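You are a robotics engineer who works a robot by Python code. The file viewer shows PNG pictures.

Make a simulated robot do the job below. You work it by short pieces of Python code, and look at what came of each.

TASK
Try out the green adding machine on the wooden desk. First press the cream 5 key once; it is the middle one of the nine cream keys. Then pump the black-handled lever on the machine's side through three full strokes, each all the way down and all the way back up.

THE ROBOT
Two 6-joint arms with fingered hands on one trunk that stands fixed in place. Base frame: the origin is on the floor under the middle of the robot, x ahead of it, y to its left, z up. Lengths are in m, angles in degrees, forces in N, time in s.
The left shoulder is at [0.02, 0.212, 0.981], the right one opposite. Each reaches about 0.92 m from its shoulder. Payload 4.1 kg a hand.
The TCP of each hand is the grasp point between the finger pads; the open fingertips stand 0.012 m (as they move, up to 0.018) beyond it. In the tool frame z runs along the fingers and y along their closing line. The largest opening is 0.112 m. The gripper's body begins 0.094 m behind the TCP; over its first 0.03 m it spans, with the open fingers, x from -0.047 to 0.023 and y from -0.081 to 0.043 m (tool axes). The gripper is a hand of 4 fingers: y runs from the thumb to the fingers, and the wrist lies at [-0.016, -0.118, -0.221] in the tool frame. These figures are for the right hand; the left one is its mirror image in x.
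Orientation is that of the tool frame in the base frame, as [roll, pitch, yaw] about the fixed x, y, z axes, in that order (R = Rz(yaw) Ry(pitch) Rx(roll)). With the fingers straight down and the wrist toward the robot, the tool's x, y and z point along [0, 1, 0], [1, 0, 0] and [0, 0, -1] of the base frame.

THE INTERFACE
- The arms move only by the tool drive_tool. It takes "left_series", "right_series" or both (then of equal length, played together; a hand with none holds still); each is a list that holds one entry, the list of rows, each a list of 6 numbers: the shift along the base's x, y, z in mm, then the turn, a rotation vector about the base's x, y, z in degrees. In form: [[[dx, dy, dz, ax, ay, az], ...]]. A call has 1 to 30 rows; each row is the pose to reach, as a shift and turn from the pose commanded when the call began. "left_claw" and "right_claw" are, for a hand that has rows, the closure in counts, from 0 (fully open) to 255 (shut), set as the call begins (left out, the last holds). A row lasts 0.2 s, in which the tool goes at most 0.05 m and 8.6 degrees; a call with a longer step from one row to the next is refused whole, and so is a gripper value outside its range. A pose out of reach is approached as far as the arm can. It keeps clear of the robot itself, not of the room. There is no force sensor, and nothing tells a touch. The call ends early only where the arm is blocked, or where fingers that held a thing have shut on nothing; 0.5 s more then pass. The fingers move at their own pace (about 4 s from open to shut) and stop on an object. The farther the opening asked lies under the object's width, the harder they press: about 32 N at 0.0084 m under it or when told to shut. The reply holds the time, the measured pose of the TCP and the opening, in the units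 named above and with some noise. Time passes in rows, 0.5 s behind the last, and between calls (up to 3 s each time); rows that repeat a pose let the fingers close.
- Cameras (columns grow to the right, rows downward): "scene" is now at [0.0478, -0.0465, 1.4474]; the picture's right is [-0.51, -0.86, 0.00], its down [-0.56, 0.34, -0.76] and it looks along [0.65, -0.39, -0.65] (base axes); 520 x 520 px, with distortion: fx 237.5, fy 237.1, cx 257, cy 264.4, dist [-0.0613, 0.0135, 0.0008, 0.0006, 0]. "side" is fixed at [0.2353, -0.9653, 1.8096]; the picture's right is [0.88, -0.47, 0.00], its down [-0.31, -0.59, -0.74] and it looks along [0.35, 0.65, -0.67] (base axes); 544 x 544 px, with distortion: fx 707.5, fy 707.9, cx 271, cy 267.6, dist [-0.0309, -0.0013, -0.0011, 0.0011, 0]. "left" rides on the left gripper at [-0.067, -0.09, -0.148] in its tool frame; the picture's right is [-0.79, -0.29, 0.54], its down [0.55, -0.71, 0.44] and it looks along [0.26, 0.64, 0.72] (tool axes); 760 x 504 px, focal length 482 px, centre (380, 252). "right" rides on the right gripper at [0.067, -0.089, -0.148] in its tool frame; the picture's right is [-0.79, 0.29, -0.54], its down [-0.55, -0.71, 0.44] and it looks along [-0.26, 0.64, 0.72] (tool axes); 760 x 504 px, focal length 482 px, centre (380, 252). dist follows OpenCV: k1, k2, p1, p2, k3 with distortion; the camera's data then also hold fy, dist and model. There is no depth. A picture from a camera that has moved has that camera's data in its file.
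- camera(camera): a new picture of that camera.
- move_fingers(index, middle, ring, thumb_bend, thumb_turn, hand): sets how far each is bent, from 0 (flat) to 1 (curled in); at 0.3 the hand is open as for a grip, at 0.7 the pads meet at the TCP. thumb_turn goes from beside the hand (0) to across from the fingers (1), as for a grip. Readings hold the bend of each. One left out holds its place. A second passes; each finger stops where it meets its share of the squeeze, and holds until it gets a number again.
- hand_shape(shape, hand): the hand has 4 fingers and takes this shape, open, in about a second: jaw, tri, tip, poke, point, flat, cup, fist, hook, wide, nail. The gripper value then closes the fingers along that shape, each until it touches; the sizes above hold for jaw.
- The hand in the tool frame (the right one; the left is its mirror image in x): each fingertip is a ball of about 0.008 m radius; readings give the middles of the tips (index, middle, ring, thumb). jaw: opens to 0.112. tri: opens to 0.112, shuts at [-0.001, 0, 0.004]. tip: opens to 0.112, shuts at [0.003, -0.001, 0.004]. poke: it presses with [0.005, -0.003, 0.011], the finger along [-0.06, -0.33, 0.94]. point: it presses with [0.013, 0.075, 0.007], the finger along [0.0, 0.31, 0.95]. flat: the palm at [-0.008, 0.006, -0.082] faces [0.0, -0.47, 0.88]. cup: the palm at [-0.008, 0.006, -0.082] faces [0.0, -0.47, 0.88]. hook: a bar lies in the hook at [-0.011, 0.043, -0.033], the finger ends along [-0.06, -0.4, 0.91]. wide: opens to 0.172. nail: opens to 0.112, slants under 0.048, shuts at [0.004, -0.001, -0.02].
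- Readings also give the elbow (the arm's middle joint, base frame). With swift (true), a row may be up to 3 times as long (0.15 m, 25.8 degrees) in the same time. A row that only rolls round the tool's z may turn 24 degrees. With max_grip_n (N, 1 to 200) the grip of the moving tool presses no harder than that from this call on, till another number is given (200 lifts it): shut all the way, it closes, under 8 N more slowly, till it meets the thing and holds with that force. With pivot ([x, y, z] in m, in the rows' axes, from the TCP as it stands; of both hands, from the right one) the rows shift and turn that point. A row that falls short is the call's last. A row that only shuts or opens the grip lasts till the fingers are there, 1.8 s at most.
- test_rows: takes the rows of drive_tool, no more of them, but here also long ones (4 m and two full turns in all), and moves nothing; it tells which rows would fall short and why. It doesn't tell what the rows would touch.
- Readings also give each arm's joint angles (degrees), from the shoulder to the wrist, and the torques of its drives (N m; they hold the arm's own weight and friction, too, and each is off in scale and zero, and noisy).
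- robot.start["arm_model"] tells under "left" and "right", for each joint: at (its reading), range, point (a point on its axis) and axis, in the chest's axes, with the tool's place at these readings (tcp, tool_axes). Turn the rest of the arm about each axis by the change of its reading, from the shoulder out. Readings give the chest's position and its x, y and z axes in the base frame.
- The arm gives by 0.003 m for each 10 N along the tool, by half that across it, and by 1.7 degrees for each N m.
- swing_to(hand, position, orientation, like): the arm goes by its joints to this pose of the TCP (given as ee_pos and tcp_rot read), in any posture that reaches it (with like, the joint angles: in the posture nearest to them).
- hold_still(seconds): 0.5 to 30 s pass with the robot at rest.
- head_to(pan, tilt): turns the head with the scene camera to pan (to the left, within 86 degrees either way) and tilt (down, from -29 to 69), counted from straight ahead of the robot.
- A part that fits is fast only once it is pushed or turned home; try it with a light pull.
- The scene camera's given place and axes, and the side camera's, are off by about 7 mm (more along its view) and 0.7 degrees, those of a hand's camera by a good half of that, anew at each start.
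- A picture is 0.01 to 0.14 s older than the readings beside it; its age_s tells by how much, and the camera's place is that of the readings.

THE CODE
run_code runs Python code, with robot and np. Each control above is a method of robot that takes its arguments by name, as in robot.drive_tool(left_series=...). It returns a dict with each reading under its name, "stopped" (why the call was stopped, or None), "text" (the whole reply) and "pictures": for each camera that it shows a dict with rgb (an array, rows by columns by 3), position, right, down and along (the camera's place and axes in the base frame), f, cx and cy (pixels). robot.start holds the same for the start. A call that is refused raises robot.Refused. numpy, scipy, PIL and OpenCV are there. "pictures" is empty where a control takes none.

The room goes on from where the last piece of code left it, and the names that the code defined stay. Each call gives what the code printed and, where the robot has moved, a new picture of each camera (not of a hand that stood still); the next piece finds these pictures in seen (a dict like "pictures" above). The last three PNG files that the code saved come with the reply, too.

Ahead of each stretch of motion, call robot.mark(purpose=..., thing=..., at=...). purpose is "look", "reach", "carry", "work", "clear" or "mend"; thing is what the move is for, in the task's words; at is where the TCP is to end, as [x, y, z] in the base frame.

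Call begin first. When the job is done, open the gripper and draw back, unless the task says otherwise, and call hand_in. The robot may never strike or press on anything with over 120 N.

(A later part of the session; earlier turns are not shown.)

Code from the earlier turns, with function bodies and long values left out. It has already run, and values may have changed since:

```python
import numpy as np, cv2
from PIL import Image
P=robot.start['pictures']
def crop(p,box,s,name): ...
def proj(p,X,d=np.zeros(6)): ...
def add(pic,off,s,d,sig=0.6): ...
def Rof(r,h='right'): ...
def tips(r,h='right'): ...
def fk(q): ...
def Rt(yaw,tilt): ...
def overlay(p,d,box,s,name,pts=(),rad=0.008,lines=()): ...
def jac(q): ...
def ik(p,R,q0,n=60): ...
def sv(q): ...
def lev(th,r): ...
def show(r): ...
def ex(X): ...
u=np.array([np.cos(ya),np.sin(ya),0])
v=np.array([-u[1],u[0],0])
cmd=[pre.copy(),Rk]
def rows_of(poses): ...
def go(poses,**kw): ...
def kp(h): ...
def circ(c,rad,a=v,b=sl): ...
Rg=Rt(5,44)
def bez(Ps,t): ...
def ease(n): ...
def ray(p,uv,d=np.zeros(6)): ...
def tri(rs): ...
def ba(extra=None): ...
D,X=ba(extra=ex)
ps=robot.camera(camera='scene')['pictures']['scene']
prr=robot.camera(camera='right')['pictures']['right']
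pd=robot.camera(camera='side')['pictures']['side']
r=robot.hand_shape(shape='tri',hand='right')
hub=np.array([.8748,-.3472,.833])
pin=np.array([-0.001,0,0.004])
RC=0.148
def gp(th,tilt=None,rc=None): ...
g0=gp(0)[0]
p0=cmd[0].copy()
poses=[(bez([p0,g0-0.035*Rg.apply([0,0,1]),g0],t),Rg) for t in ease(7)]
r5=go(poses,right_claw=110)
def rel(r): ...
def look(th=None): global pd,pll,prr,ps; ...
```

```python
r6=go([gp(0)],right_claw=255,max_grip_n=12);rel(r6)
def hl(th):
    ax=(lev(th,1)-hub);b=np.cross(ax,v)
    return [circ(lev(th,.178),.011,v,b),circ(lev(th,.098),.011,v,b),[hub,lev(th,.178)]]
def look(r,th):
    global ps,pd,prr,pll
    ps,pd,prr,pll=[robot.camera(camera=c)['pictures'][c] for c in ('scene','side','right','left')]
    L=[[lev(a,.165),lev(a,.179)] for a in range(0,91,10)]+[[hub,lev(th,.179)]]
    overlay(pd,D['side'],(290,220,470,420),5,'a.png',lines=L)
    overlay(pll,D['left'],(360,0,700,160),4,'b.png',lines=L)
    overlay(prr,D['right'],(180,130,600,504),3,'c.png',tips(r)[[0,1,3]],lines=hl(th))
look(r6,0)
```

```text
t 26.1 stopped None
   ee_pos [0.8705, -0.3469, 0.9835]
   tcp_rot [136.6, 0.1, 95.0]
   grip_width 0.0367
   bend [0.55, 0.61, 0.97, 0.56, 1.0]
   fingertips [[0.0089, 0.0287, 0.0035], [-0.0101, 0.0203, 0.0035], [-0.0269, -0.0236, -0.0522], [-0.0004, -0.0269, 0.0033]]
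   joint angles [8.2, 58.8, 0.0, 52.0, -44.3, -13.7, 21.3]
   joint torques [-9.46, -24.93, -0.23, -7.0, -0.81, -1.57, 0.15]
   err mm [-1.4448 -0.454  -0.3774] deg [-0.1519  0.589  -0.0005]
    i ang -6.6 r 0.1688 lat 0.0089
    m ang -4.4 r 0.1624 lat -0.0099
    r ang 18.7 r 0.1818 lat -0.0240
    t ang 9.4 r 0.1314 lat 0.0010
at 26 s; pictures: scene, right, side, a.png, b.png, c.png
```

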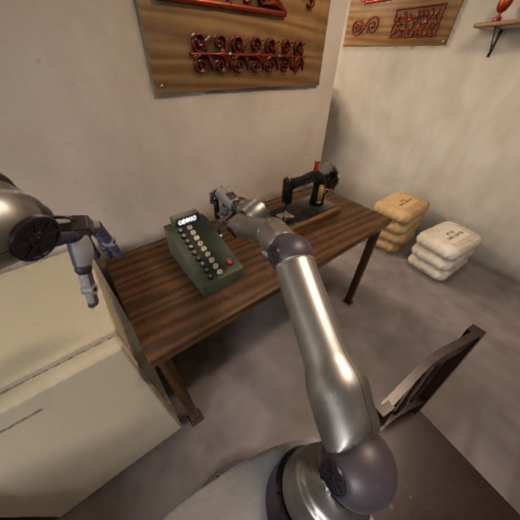

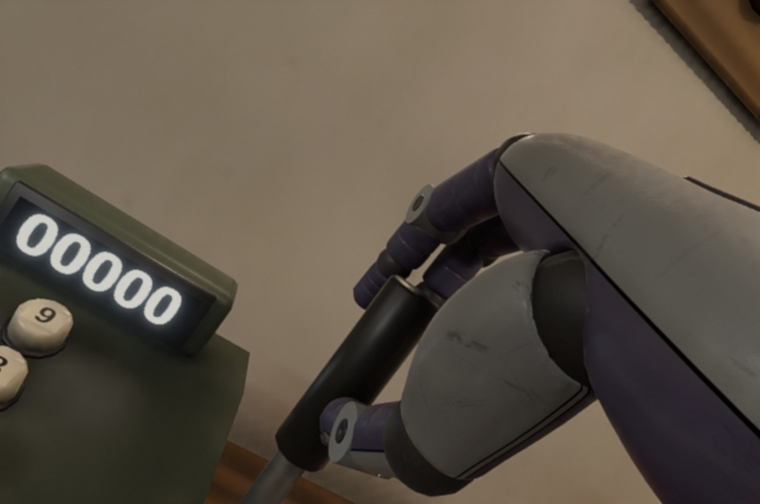

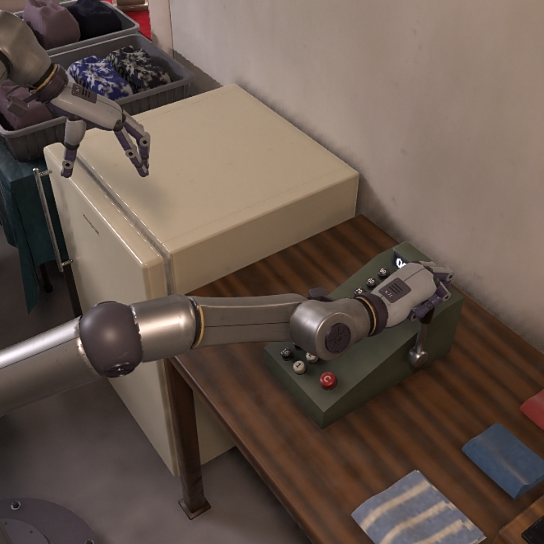

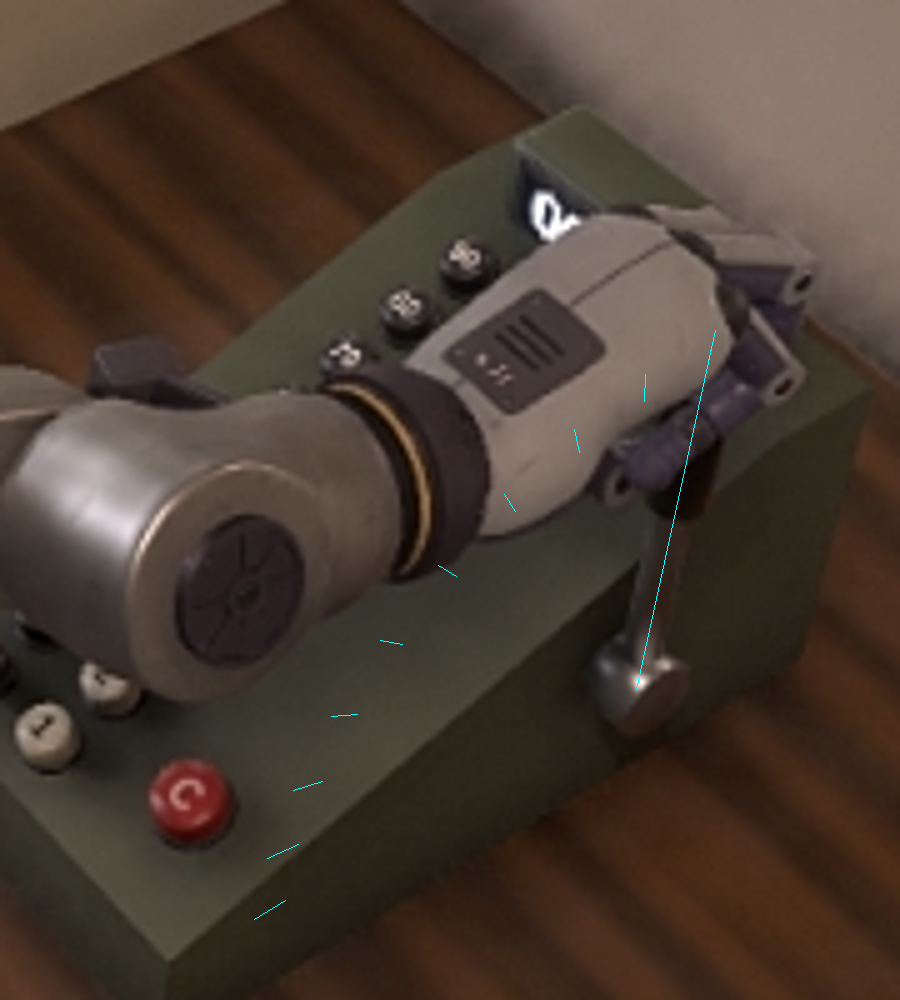

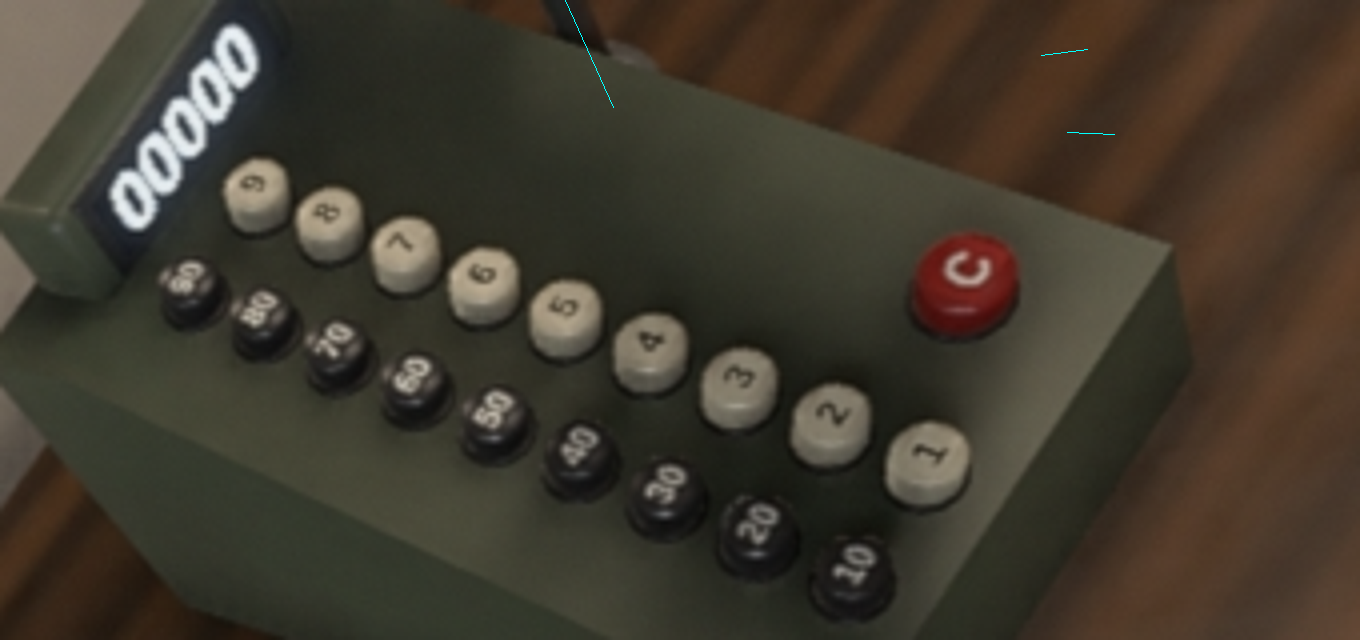

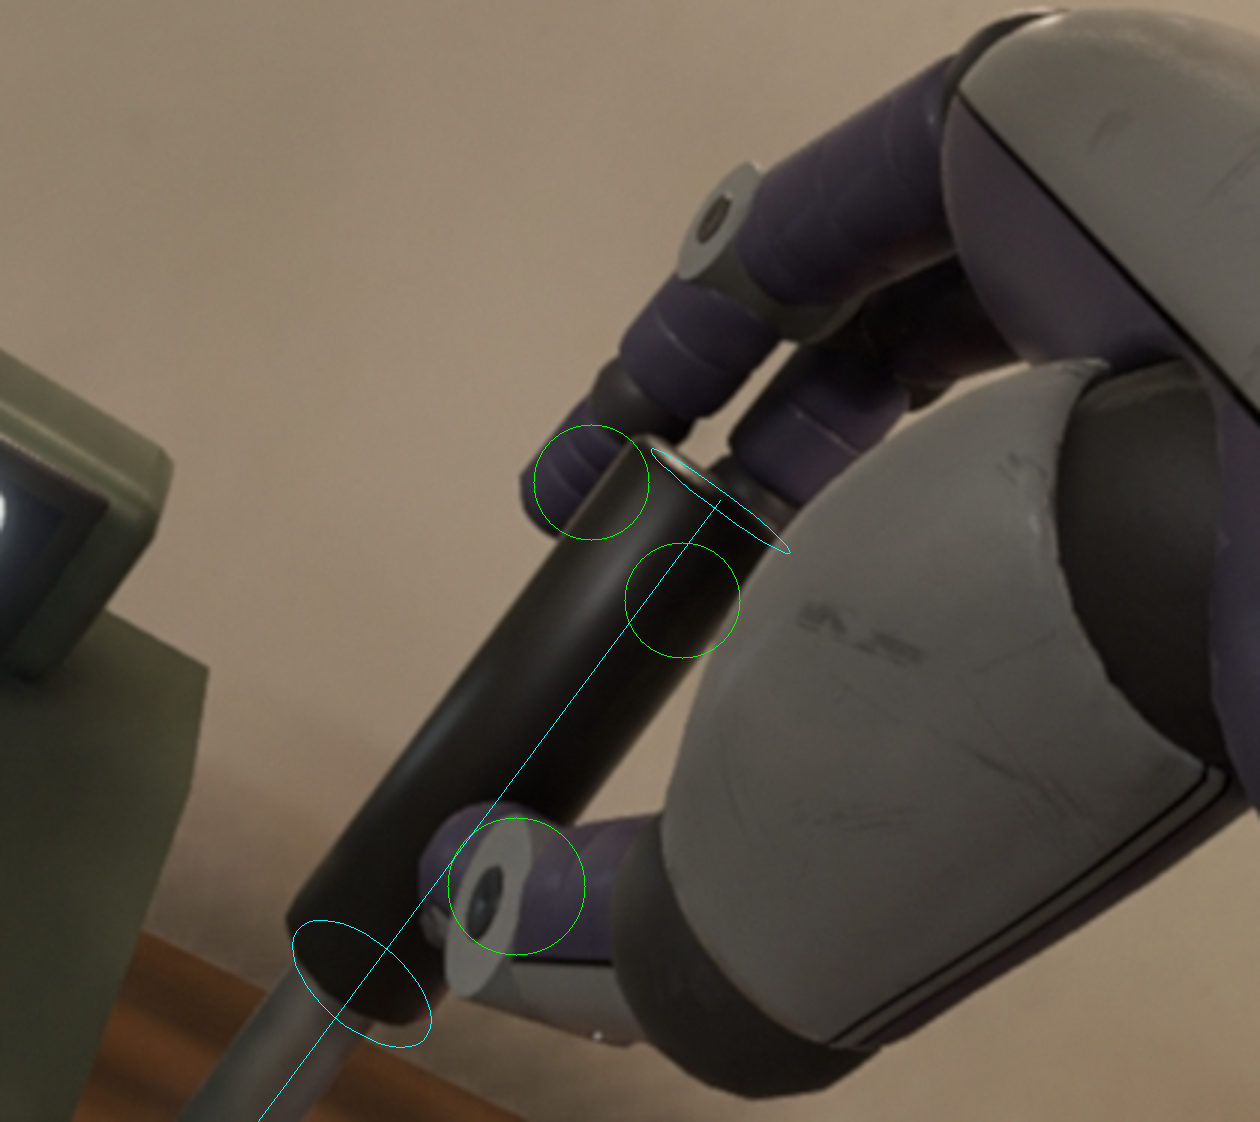

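```python
hub=hub+0.002*v
robot.mark(purpose='work',thing='black-handled lever',at=gp(25)[0].tolist())
r7=go([gp(25*t) for t in ease(9)]);rel(r7);look(r7,25)
```

```text
t 28.4 stopped None
   ee_pos [0.8102, -0.3528, 0.9718]
   tcp_rot [127.4, 0.0, 96.6]
   grip_width 0.0257
   bend [0.61, 0.63, 1.0, 0.61, 1.0]
   fingertips [[0.008, 0.0211, 0.0025], [-0.0118, 0.0169, 0.0041], [-0.0284, -0.0241, -0.0633], [0.0004, -0.0169, 0.0022]]
   joint angles [11.1, 49.3, 0.0, 78.8, -28.2, -38.7, 1.8]
   joint torques [-7.66, -19.83, 0.03, -3.73, -0.78, -0.5, 0.13]
   err mm [ 0.9801 -0.4129  2.2354] deg [ 0.0033 -0.0284 -0.0667]
    i ang 18.0 r 0.1619 lat 0.0084
    m ang 18.9 r 0.1583 lat -0.0114
    r ang 39.4 r 0.2047 lat -0.0273
    t ang 30.6 r 0.1441 lat 0.0010
at 28 s; pictures: scene, right, side, a.png, b.png, c.png
```

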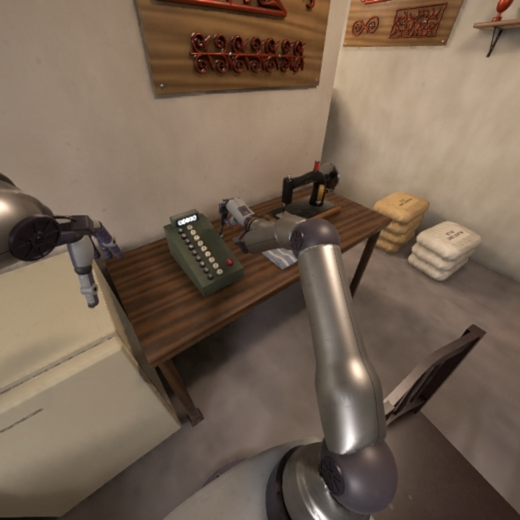

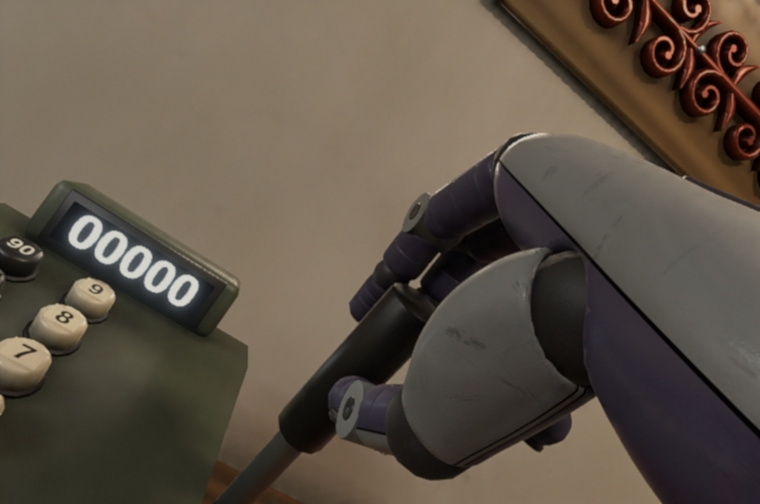

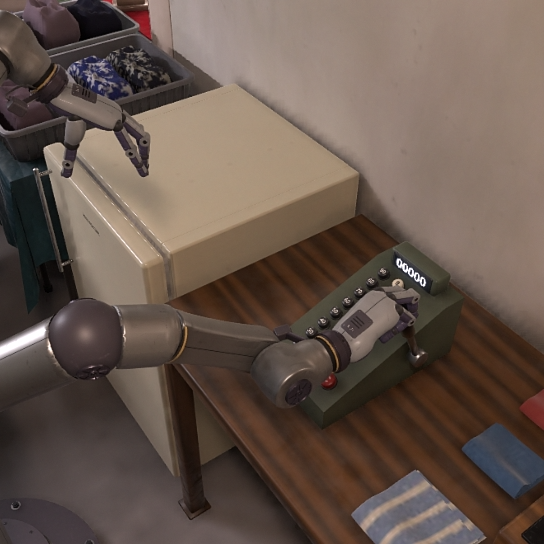

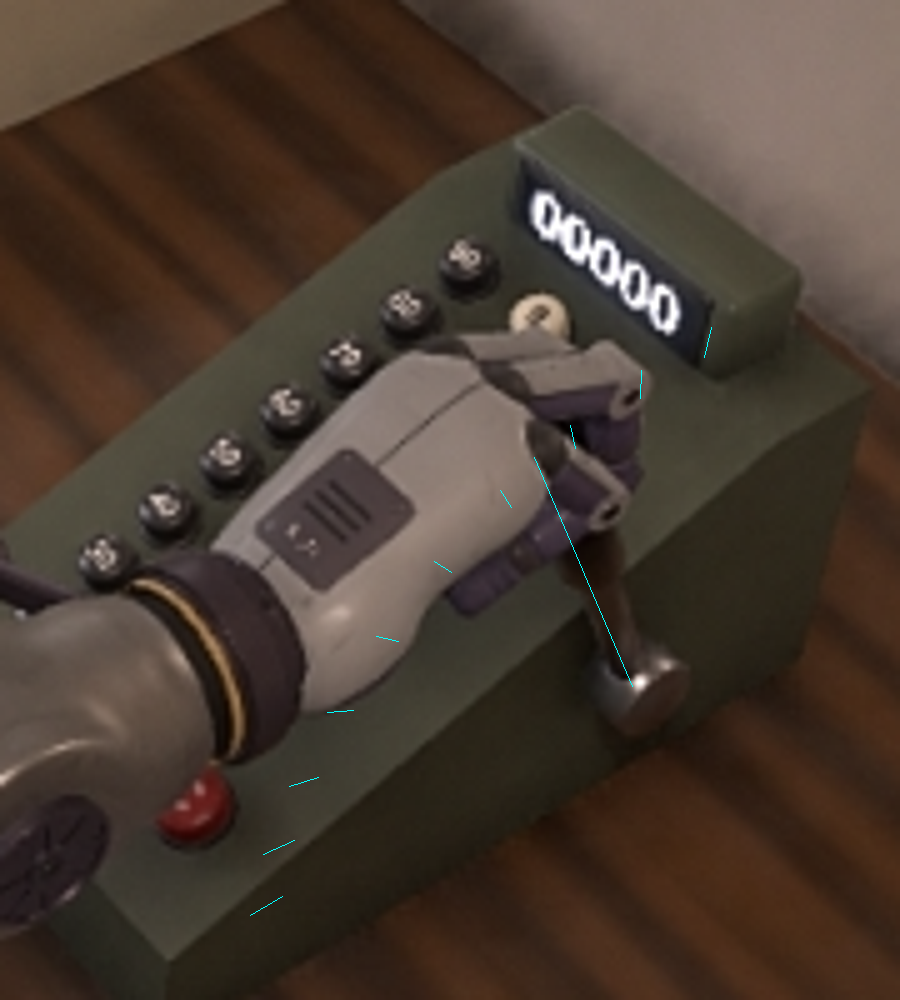

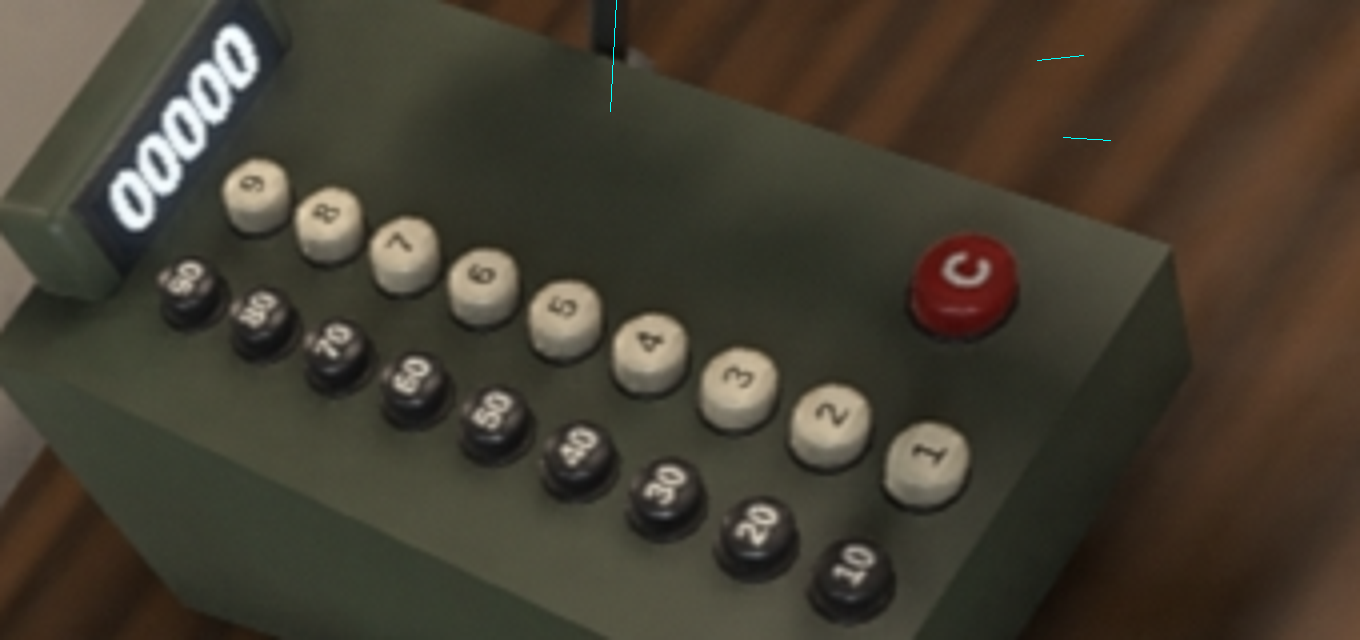

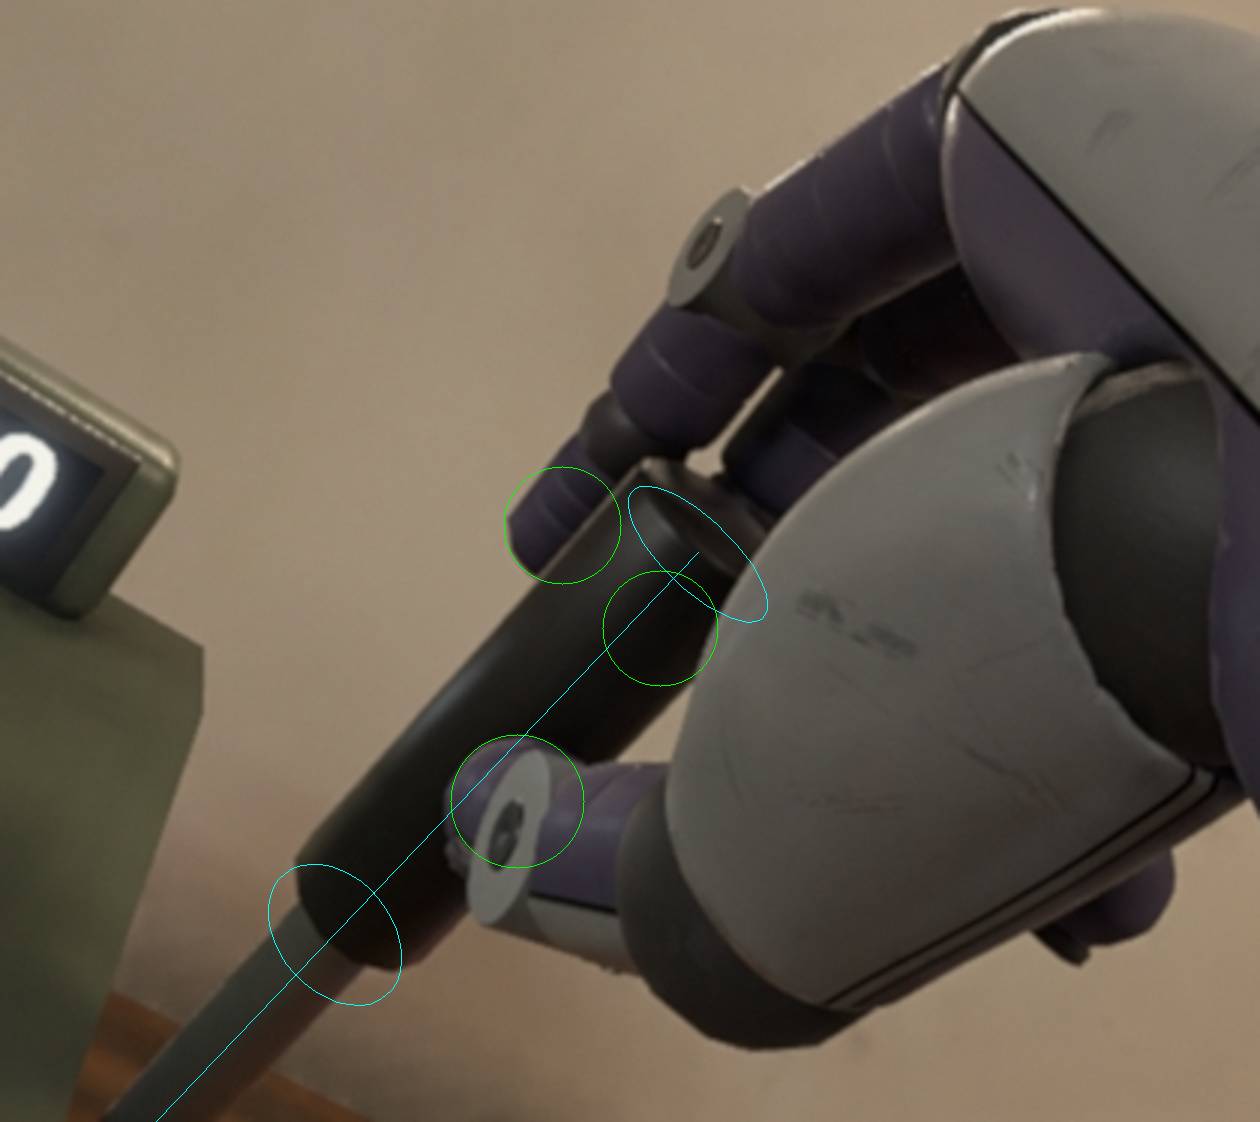

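```python
def shift(a,b,box):
    x0,y0,x1,y1=box
    A=cv2.cvtColor(a['rgb'],cv2.COLOR_RGB2GRAY).astype(np.float32);B=cv2.cvtColor(b['rgb'],cv2.COLOR_RGB2GRAY).astype(np.float32)
    M=np.array([[1,0,x0],[0,1,y0]],np.float32)
    try: cc,M=cv2.findTransformECC(A[y0:y1,x0:x1],B,M,cv2.MOTION_TRANSLATION)
    except Exception as e: return None
    return (M[:,2]-[x0,y0]).round(2),round(cc,2)
def mv(): print('machine px shift',shift(P['left'],pll,(385,40,470,110)),shift(P['left'],pll,(500,95,590,160)),'desk',shift(P['left'],pll,(520,400,640,480)))
mv()
robot.mark(purpose='work',thing='black-handled lever',at=gp(40)[0].tolist())
r8=go([gp(25+15*t) for t in ease(6)]);rel(r8);look(r8,39);mv()
```

```text
machine px shift (array([-0.24,  0.14]), 0.99) (array([-0.21,  0.32]), 0.94) desk (array([-0.34,  0.08]), 0.98)
t 29.9 stopped None
   ee_pos [0.7772, -0.3577, 0.952]
   tcp_rot [121.9, 0.2, 97.0]
   grip_width 0.025
   bend [0.62, 0.63, 1.0, 0.62, 1.0]
   fingertips [[0.0074, 0.0202, 0.0023], [-0.0118, 0.0169, 0.0041], [-0.0284, -0.0241, -0.0633], [0.0, -0.0165, 0.0025]]
   joint angles [14.1, 48.5, 0.0, 89.4, -28.3, -54.0, -1.5]
   joint torques [-7.13, -17.01, -0.17, -2.11, -0.99, -0.01, 0.2]
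   err mm [ 0.5182 -1.2075  3.4889] deg [-0.1515 -0.4072  0.0007]
    i ang 32.4 r 0.1597 lat 0.0072
    m ang 33.2 r 0.1568 lat -0.0120
    r ang 51.3 r 0.2111 lat -0.0284
    t ang 45.3 r 0.1474 lat -0.0003
machine px shift (array([-0.12,  0.09]), 1.0) (array([-0.17,  0.17]), 0.99) desk (array([-0.29,  0.02]), 0.98)
at 30 s; pictures: scene, right, side, a.png, b.png, c.png
```

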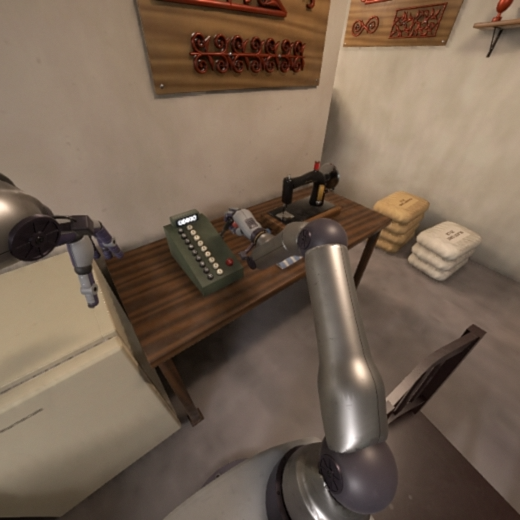

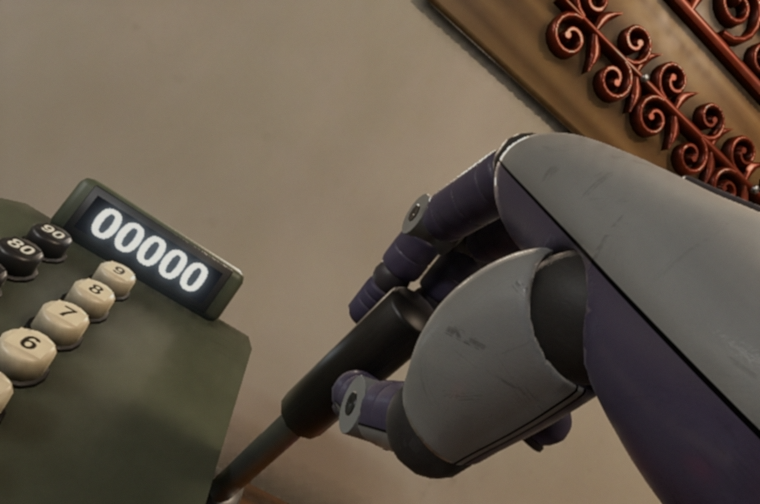

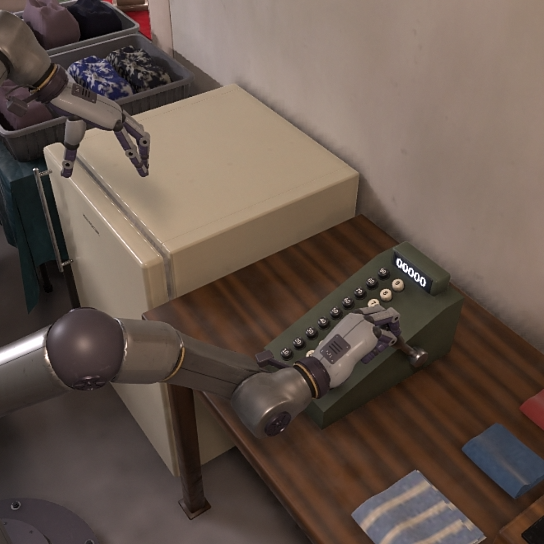

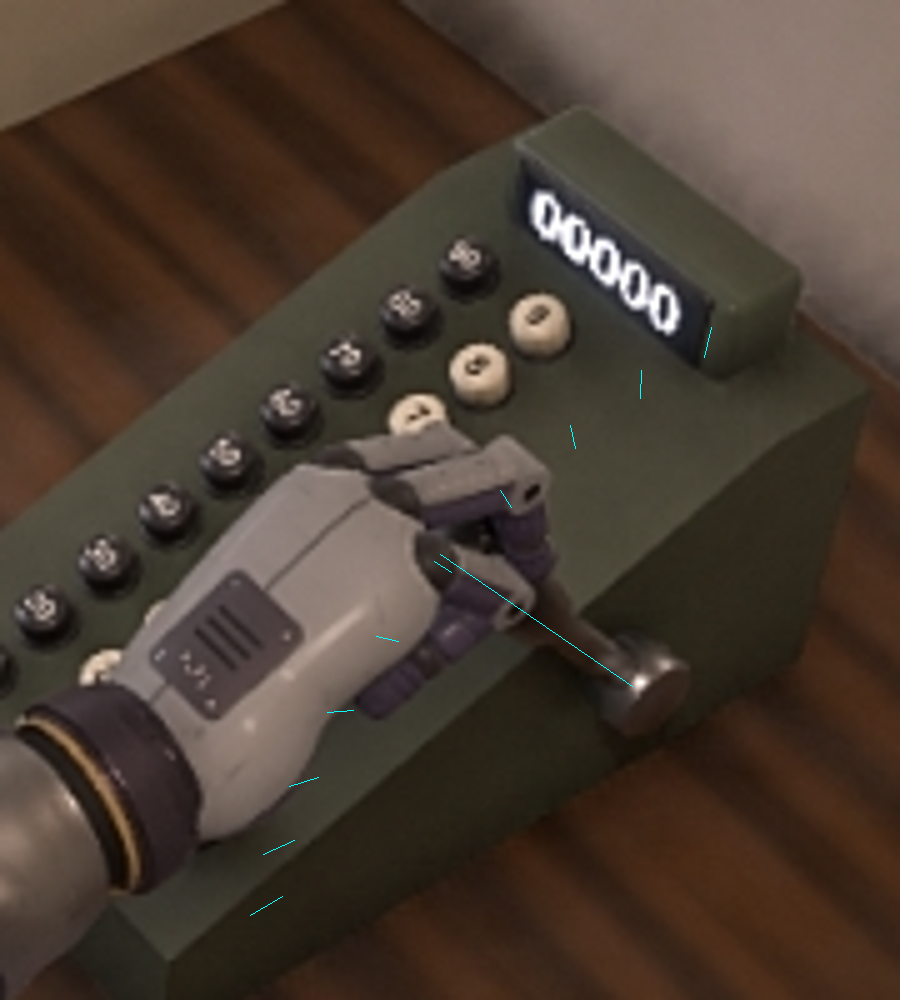

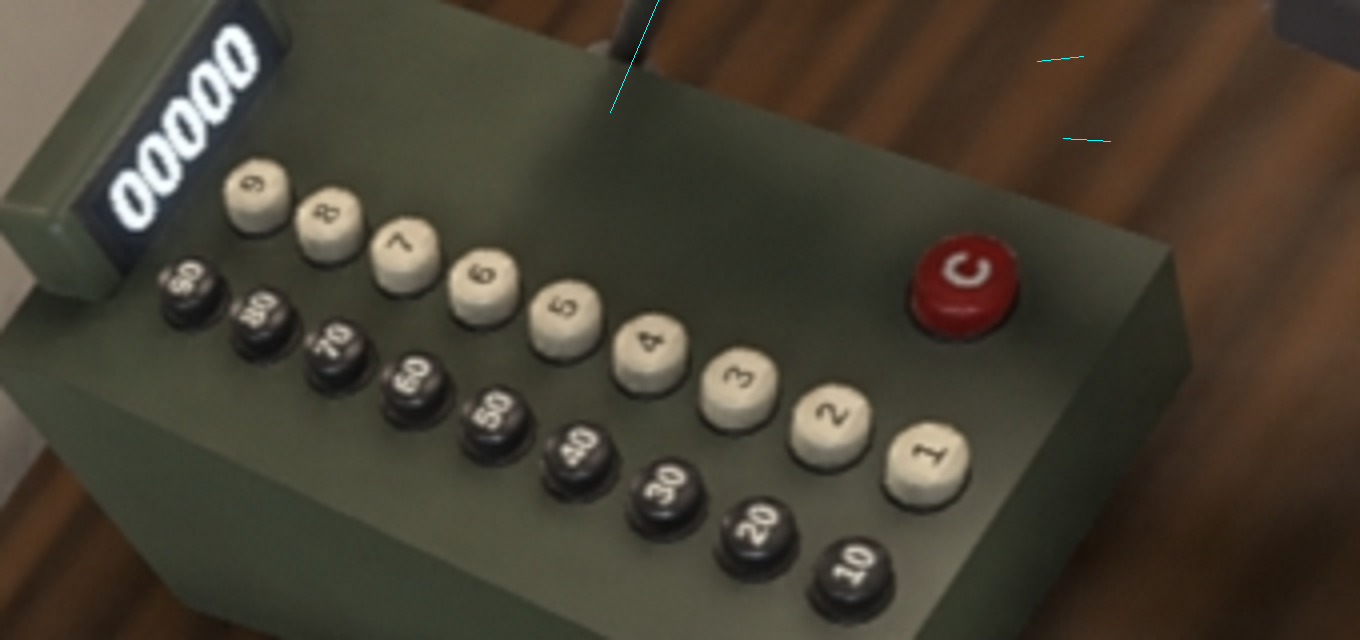

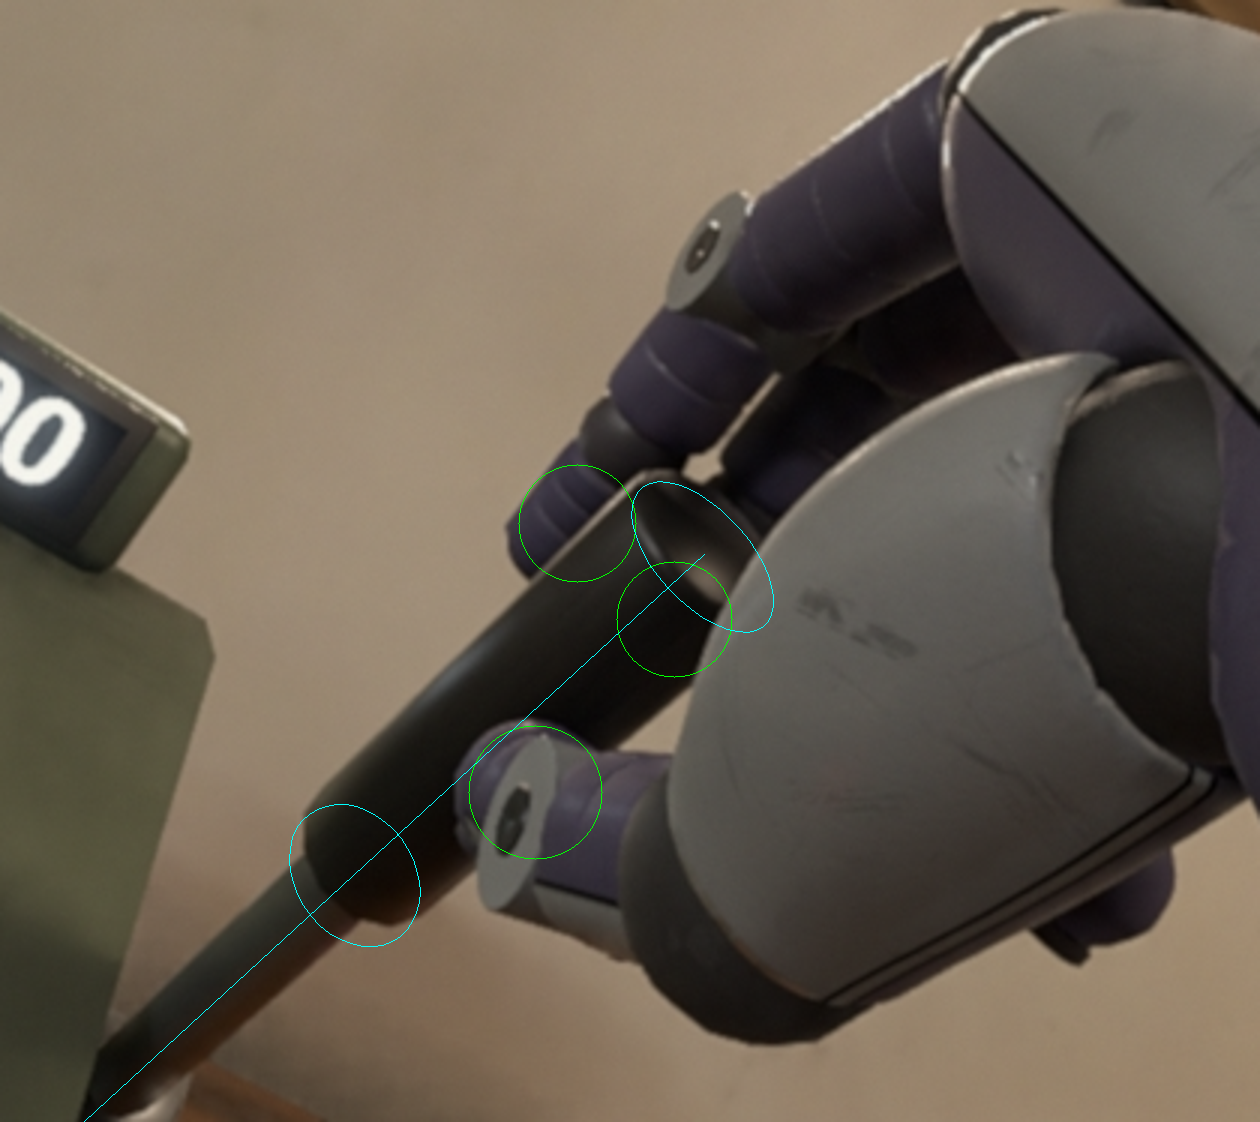

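```python
def ang(r):
    t=tips(r);d=((t[0]+t[1])/2+t[3])/2-hub;return np.degrees(np.arctan2(-d@u,d[2]))
def disp(p): return p['rgb'][0:66,380:436]
th=40;strip=[]
robot.mark(purpose='work',thing='black-handled lever',at=gp(64)[0].tolist())
while th<63:
    r=go([gp(th+3),gp(th+6)]);th+=6
    a=ang(r);print('cmd',th,'lever',round(a,1))
    strip.append(disp(robot.camera(camera='left')['pictures']['left']))
    if r['stopped'] or th-a>2.6: break
rel(r);look(r,a);mv()
```

```text
t 30.7 stopped None
   ee_pos [0.7655, -0.3594, 0.9432]
   tcp_rot [119.7, 0.3, 96.8]
   grip_width 0.025
   bend [0.62, 0.64, 1.0, 0.62, 1.0]
   fingertips [[0.0074, 0.0202, 0.0023], [-0.0118, 0.0169, 0.0041], [-0.0284, -0.0241, -0.0633], [-0.0006, -0.0155, 0.0012]]
   joint angles [15.2, 49.1, 0.0, 92.4, -28.2, -59.6, -3.1]
   joint torques [-7.5, -16.28, -0.26, -1.83, -1.04, 0.13, 0.17]
   err mm [ 0.1336 -1.4862  5.3768] deg [-0.2343 -0.5608 -0.1986]
cmd 46 lever 44.2
t 31.6 stopped None
   ee_pos [0.7548, -0.3598, 0.9316]
   tcp_rot [117.8, 0.2, 96.8]
   grip_width 0.0239
   bend [0.62, 0.64, 1.0, 0.62, 1.0]
   fingertips [[0.0074, 0.0202, 0.0023], [-0.0118, 0.0169, 0.0041], [-0.0284, -0.0241, -0.0633], [-0.0006, -0.0155, 0.0012]]
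   joint angles [16.4, 50.2, 0.0, 94.7, -28.6, -65.0, -4.2]
   joint torques [-5.85, -15.94, -0.16, -1.1, -0.63, 0.28, 0.05]
   err mm [-0.4128 -0.6109  5.5937] deg [-0.1539 -0.3928 -0.1994]
cmd 52 lever 50.0
t 32.5 stopped None
   ee_pos [0.7464, -0.3624, 0.9184]
   tcp_rot [115.7, 0.0, 97.0]
   grip_width 0.0246
   bend [0.63, 0.64, 1.0, 0.62, 1.0]
   fingertips [[0.0074, 0.0202, 0.0023], [-0.0102, 0.0162, 0.0038], [-0.0284, -0.0241, -0.0633], [-0.0006, -0.0155, 0.0012]]
   joint angles [17.6, 51.8, 0.0, 96.3, -29.5, -70.1, -4.9]
   joint torques [-7.33, -15.6, -0.21, -0.84, -0.81, 0.44, 0.14]
   err mm [ 0.0684 -2.0955  5.2113] deg [ 0.0505 -0.4112 -0.    ]
cmd 58 lever 55.9
t 33.4 stopped None
   ee_pos [0.7389, -0.3628, 0.9044]
   tcp_rot [113.1, 0.3, 96.8]
   grip_width 0.0238
   bend [0.62, 0.64, 1.0, 0.62, 1.0]
   fingertips [[0.0074, 0.0202, 0.0023], [-0.0102, 0.0162, 0.0038], [-0.0284, -0.0241, -0.0633], [-0.0007, -0.0144, 0.0016]]
   joint angles [18.9, 54.1, 0.0, 97.0, -30.7, -75.5, -5.9]
   joint torques [-7.76, -14.38, -0.1, -0.77, -1.15, 0.93, 0.16]
   err mm [ 0.0807 -1.5519  4.8905] deg [-0.1828 -0.9862 -0.1975]
cmd 64 lever 61.7
    i ang 54.9 r 0.1549 lat 0.0069
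    m ang 56.2 r 0.1527 lat -0.0107
    r ang 70.1 r 0.2177 lat -0.0285
    t ang 67.8 r 0.1523 lat -0.0013
machine px shift (array([-0.08,  0.15]), 1.0) (array([-0.15,  0.16]), 1.0) desk (array([-0.08, -0.  ]), 0.93)
at 33 s; pictures: scene, right, side, a.png, b.png, c.png
```

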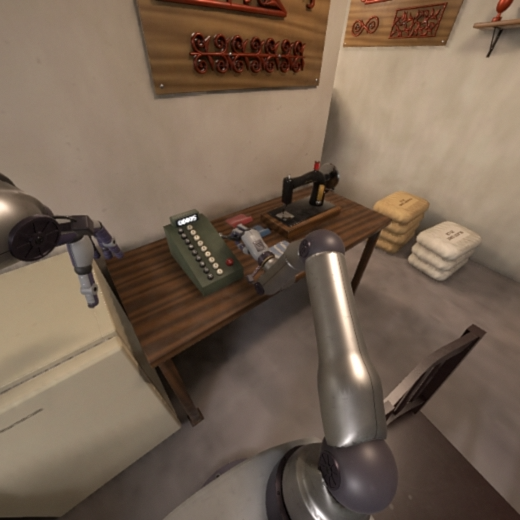

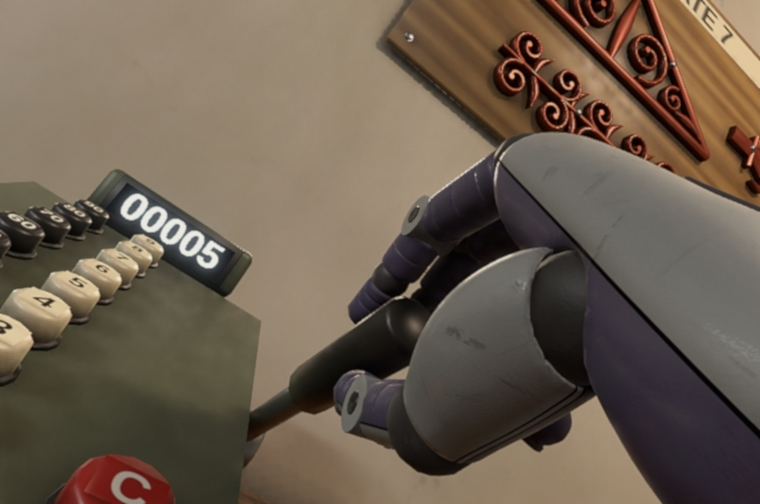

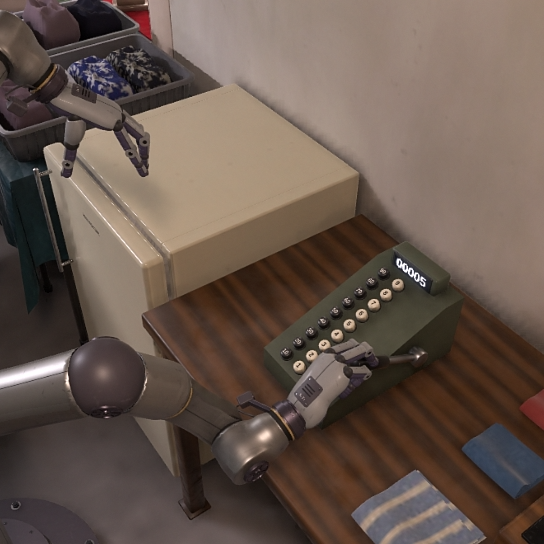

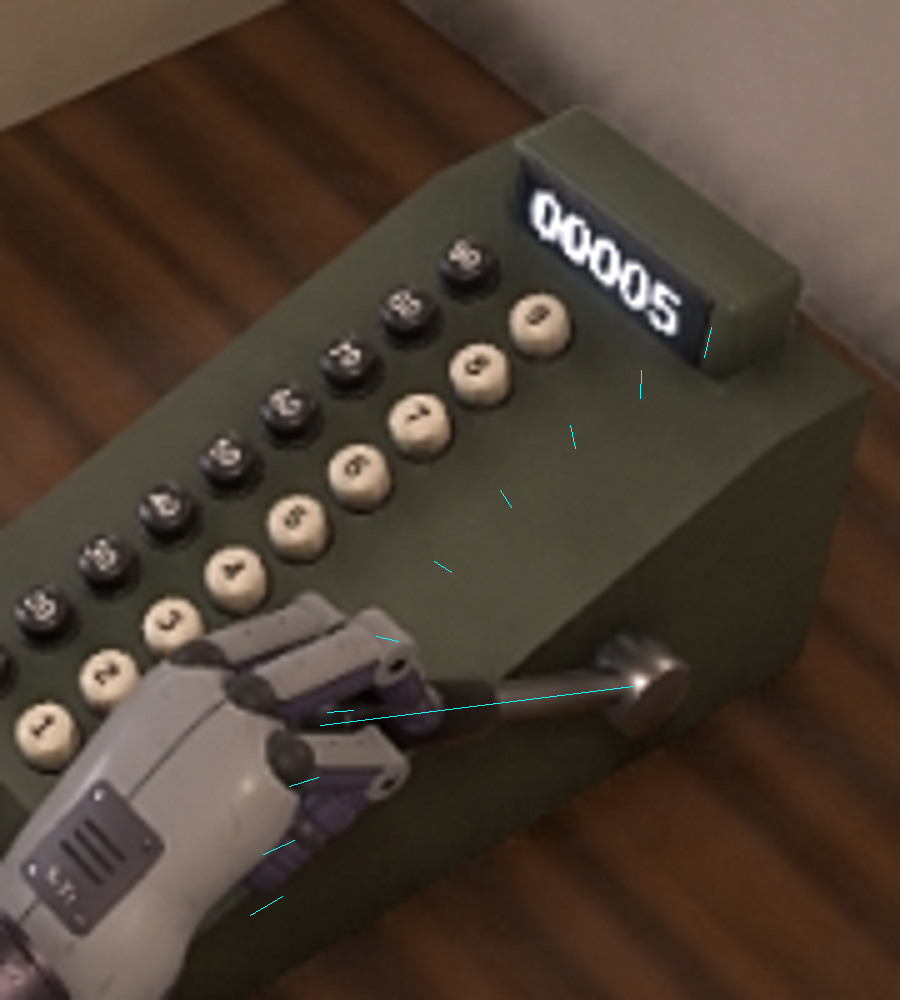

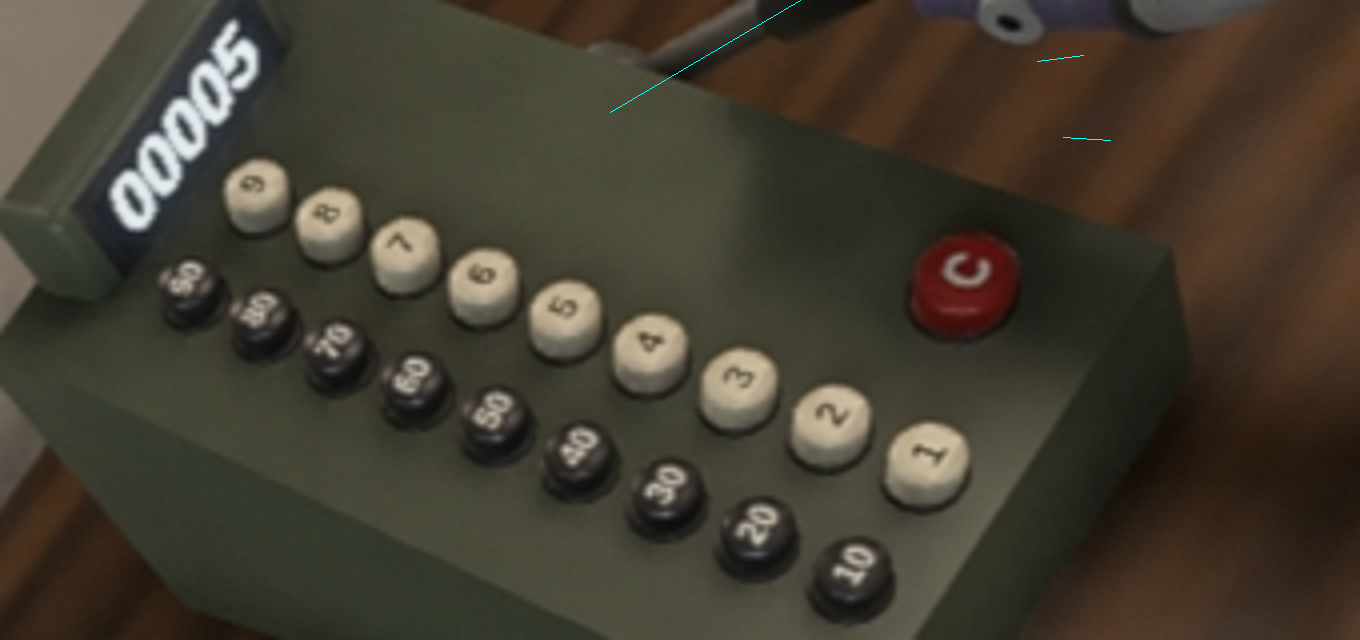

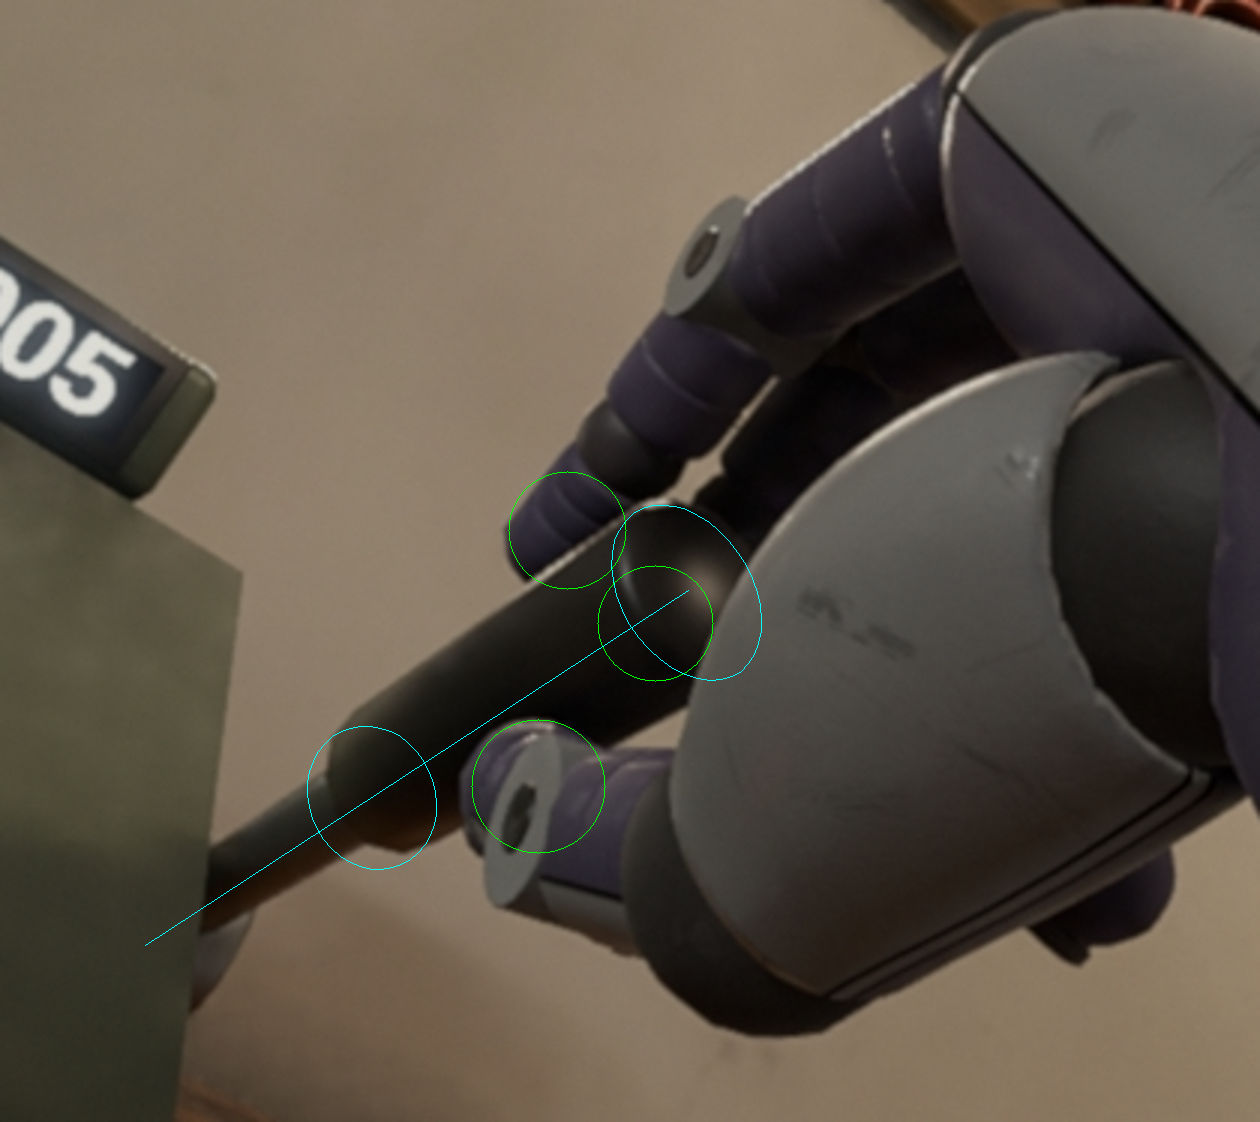

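```python
robot.mark(purpose='work',thing='black-handled lever',at=gp(68)[0].tolist())
r=go([gp(66),gp(68)]);th=68;a=ang(r);print('cmd',th,'lever',round(a,1))
pl_prev,pd_prev=pll,pd
rel(r);look(r,a);mv()
im=np.hstack(strip);Image.fromarray(im).resize((im.shape[1]*4,im.shape[0]*4),Image.BICUBIC).save('d.png')
im=np.vstack([pl_prev['rgb'][0:40,490:660],pll['rgb'][0:40,490:660]]);Image.fromarray(im).resize((im.shape[1]*7,im.shape[0]*7),Image.BICUBIC).save('e.png')
```

```text
t 34.3 stopped None
   ee_pos [0.7348, -0.3628, 0.8956]
   tcp_rot [112.0, 0.2, 97.1]
   grip_width 0.0238
   bend [0.62, 0.64, 1.0, 0.62, 1.0]
   fingertips [[0.0074, 0.0202, 0.0023], [-0.0102, 0.0162, 0.0038], [-0.0284, -0.0241, -0.0633], [-0.0007, -0.0152, 0.0016]]
   joint angles [19.7, 55.5, 0.0, 97.2, -31.5, -78.3, -6.4]
   joint torques [-6.82, -14.76, -0.08, -1.08, -0.95, 0.98, 0.13]
   err mm [ 0.1873 -1.0236  5.6155] deg [-0.1143 -0.7051  0.1012]
cmd 68 lever 65.4
    i ang 58.5 r 0.1539 lat 0.0074
    m ang 59.9 r 0.1518 lat -0.0102
    r ang 72.9 r 0.2182 lat -0.0284
    t ang 71.7 r 0.1528 lat -0.0008
machine px shift (array([-0. ,  0.1]), 1.0) (array([-0.09,  0.09]), 1.0) desk (array([ 0.  , -0.12]), 0.9)
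at 34 s; pictures: scene, right, side, c.png, d.png, e.png
```

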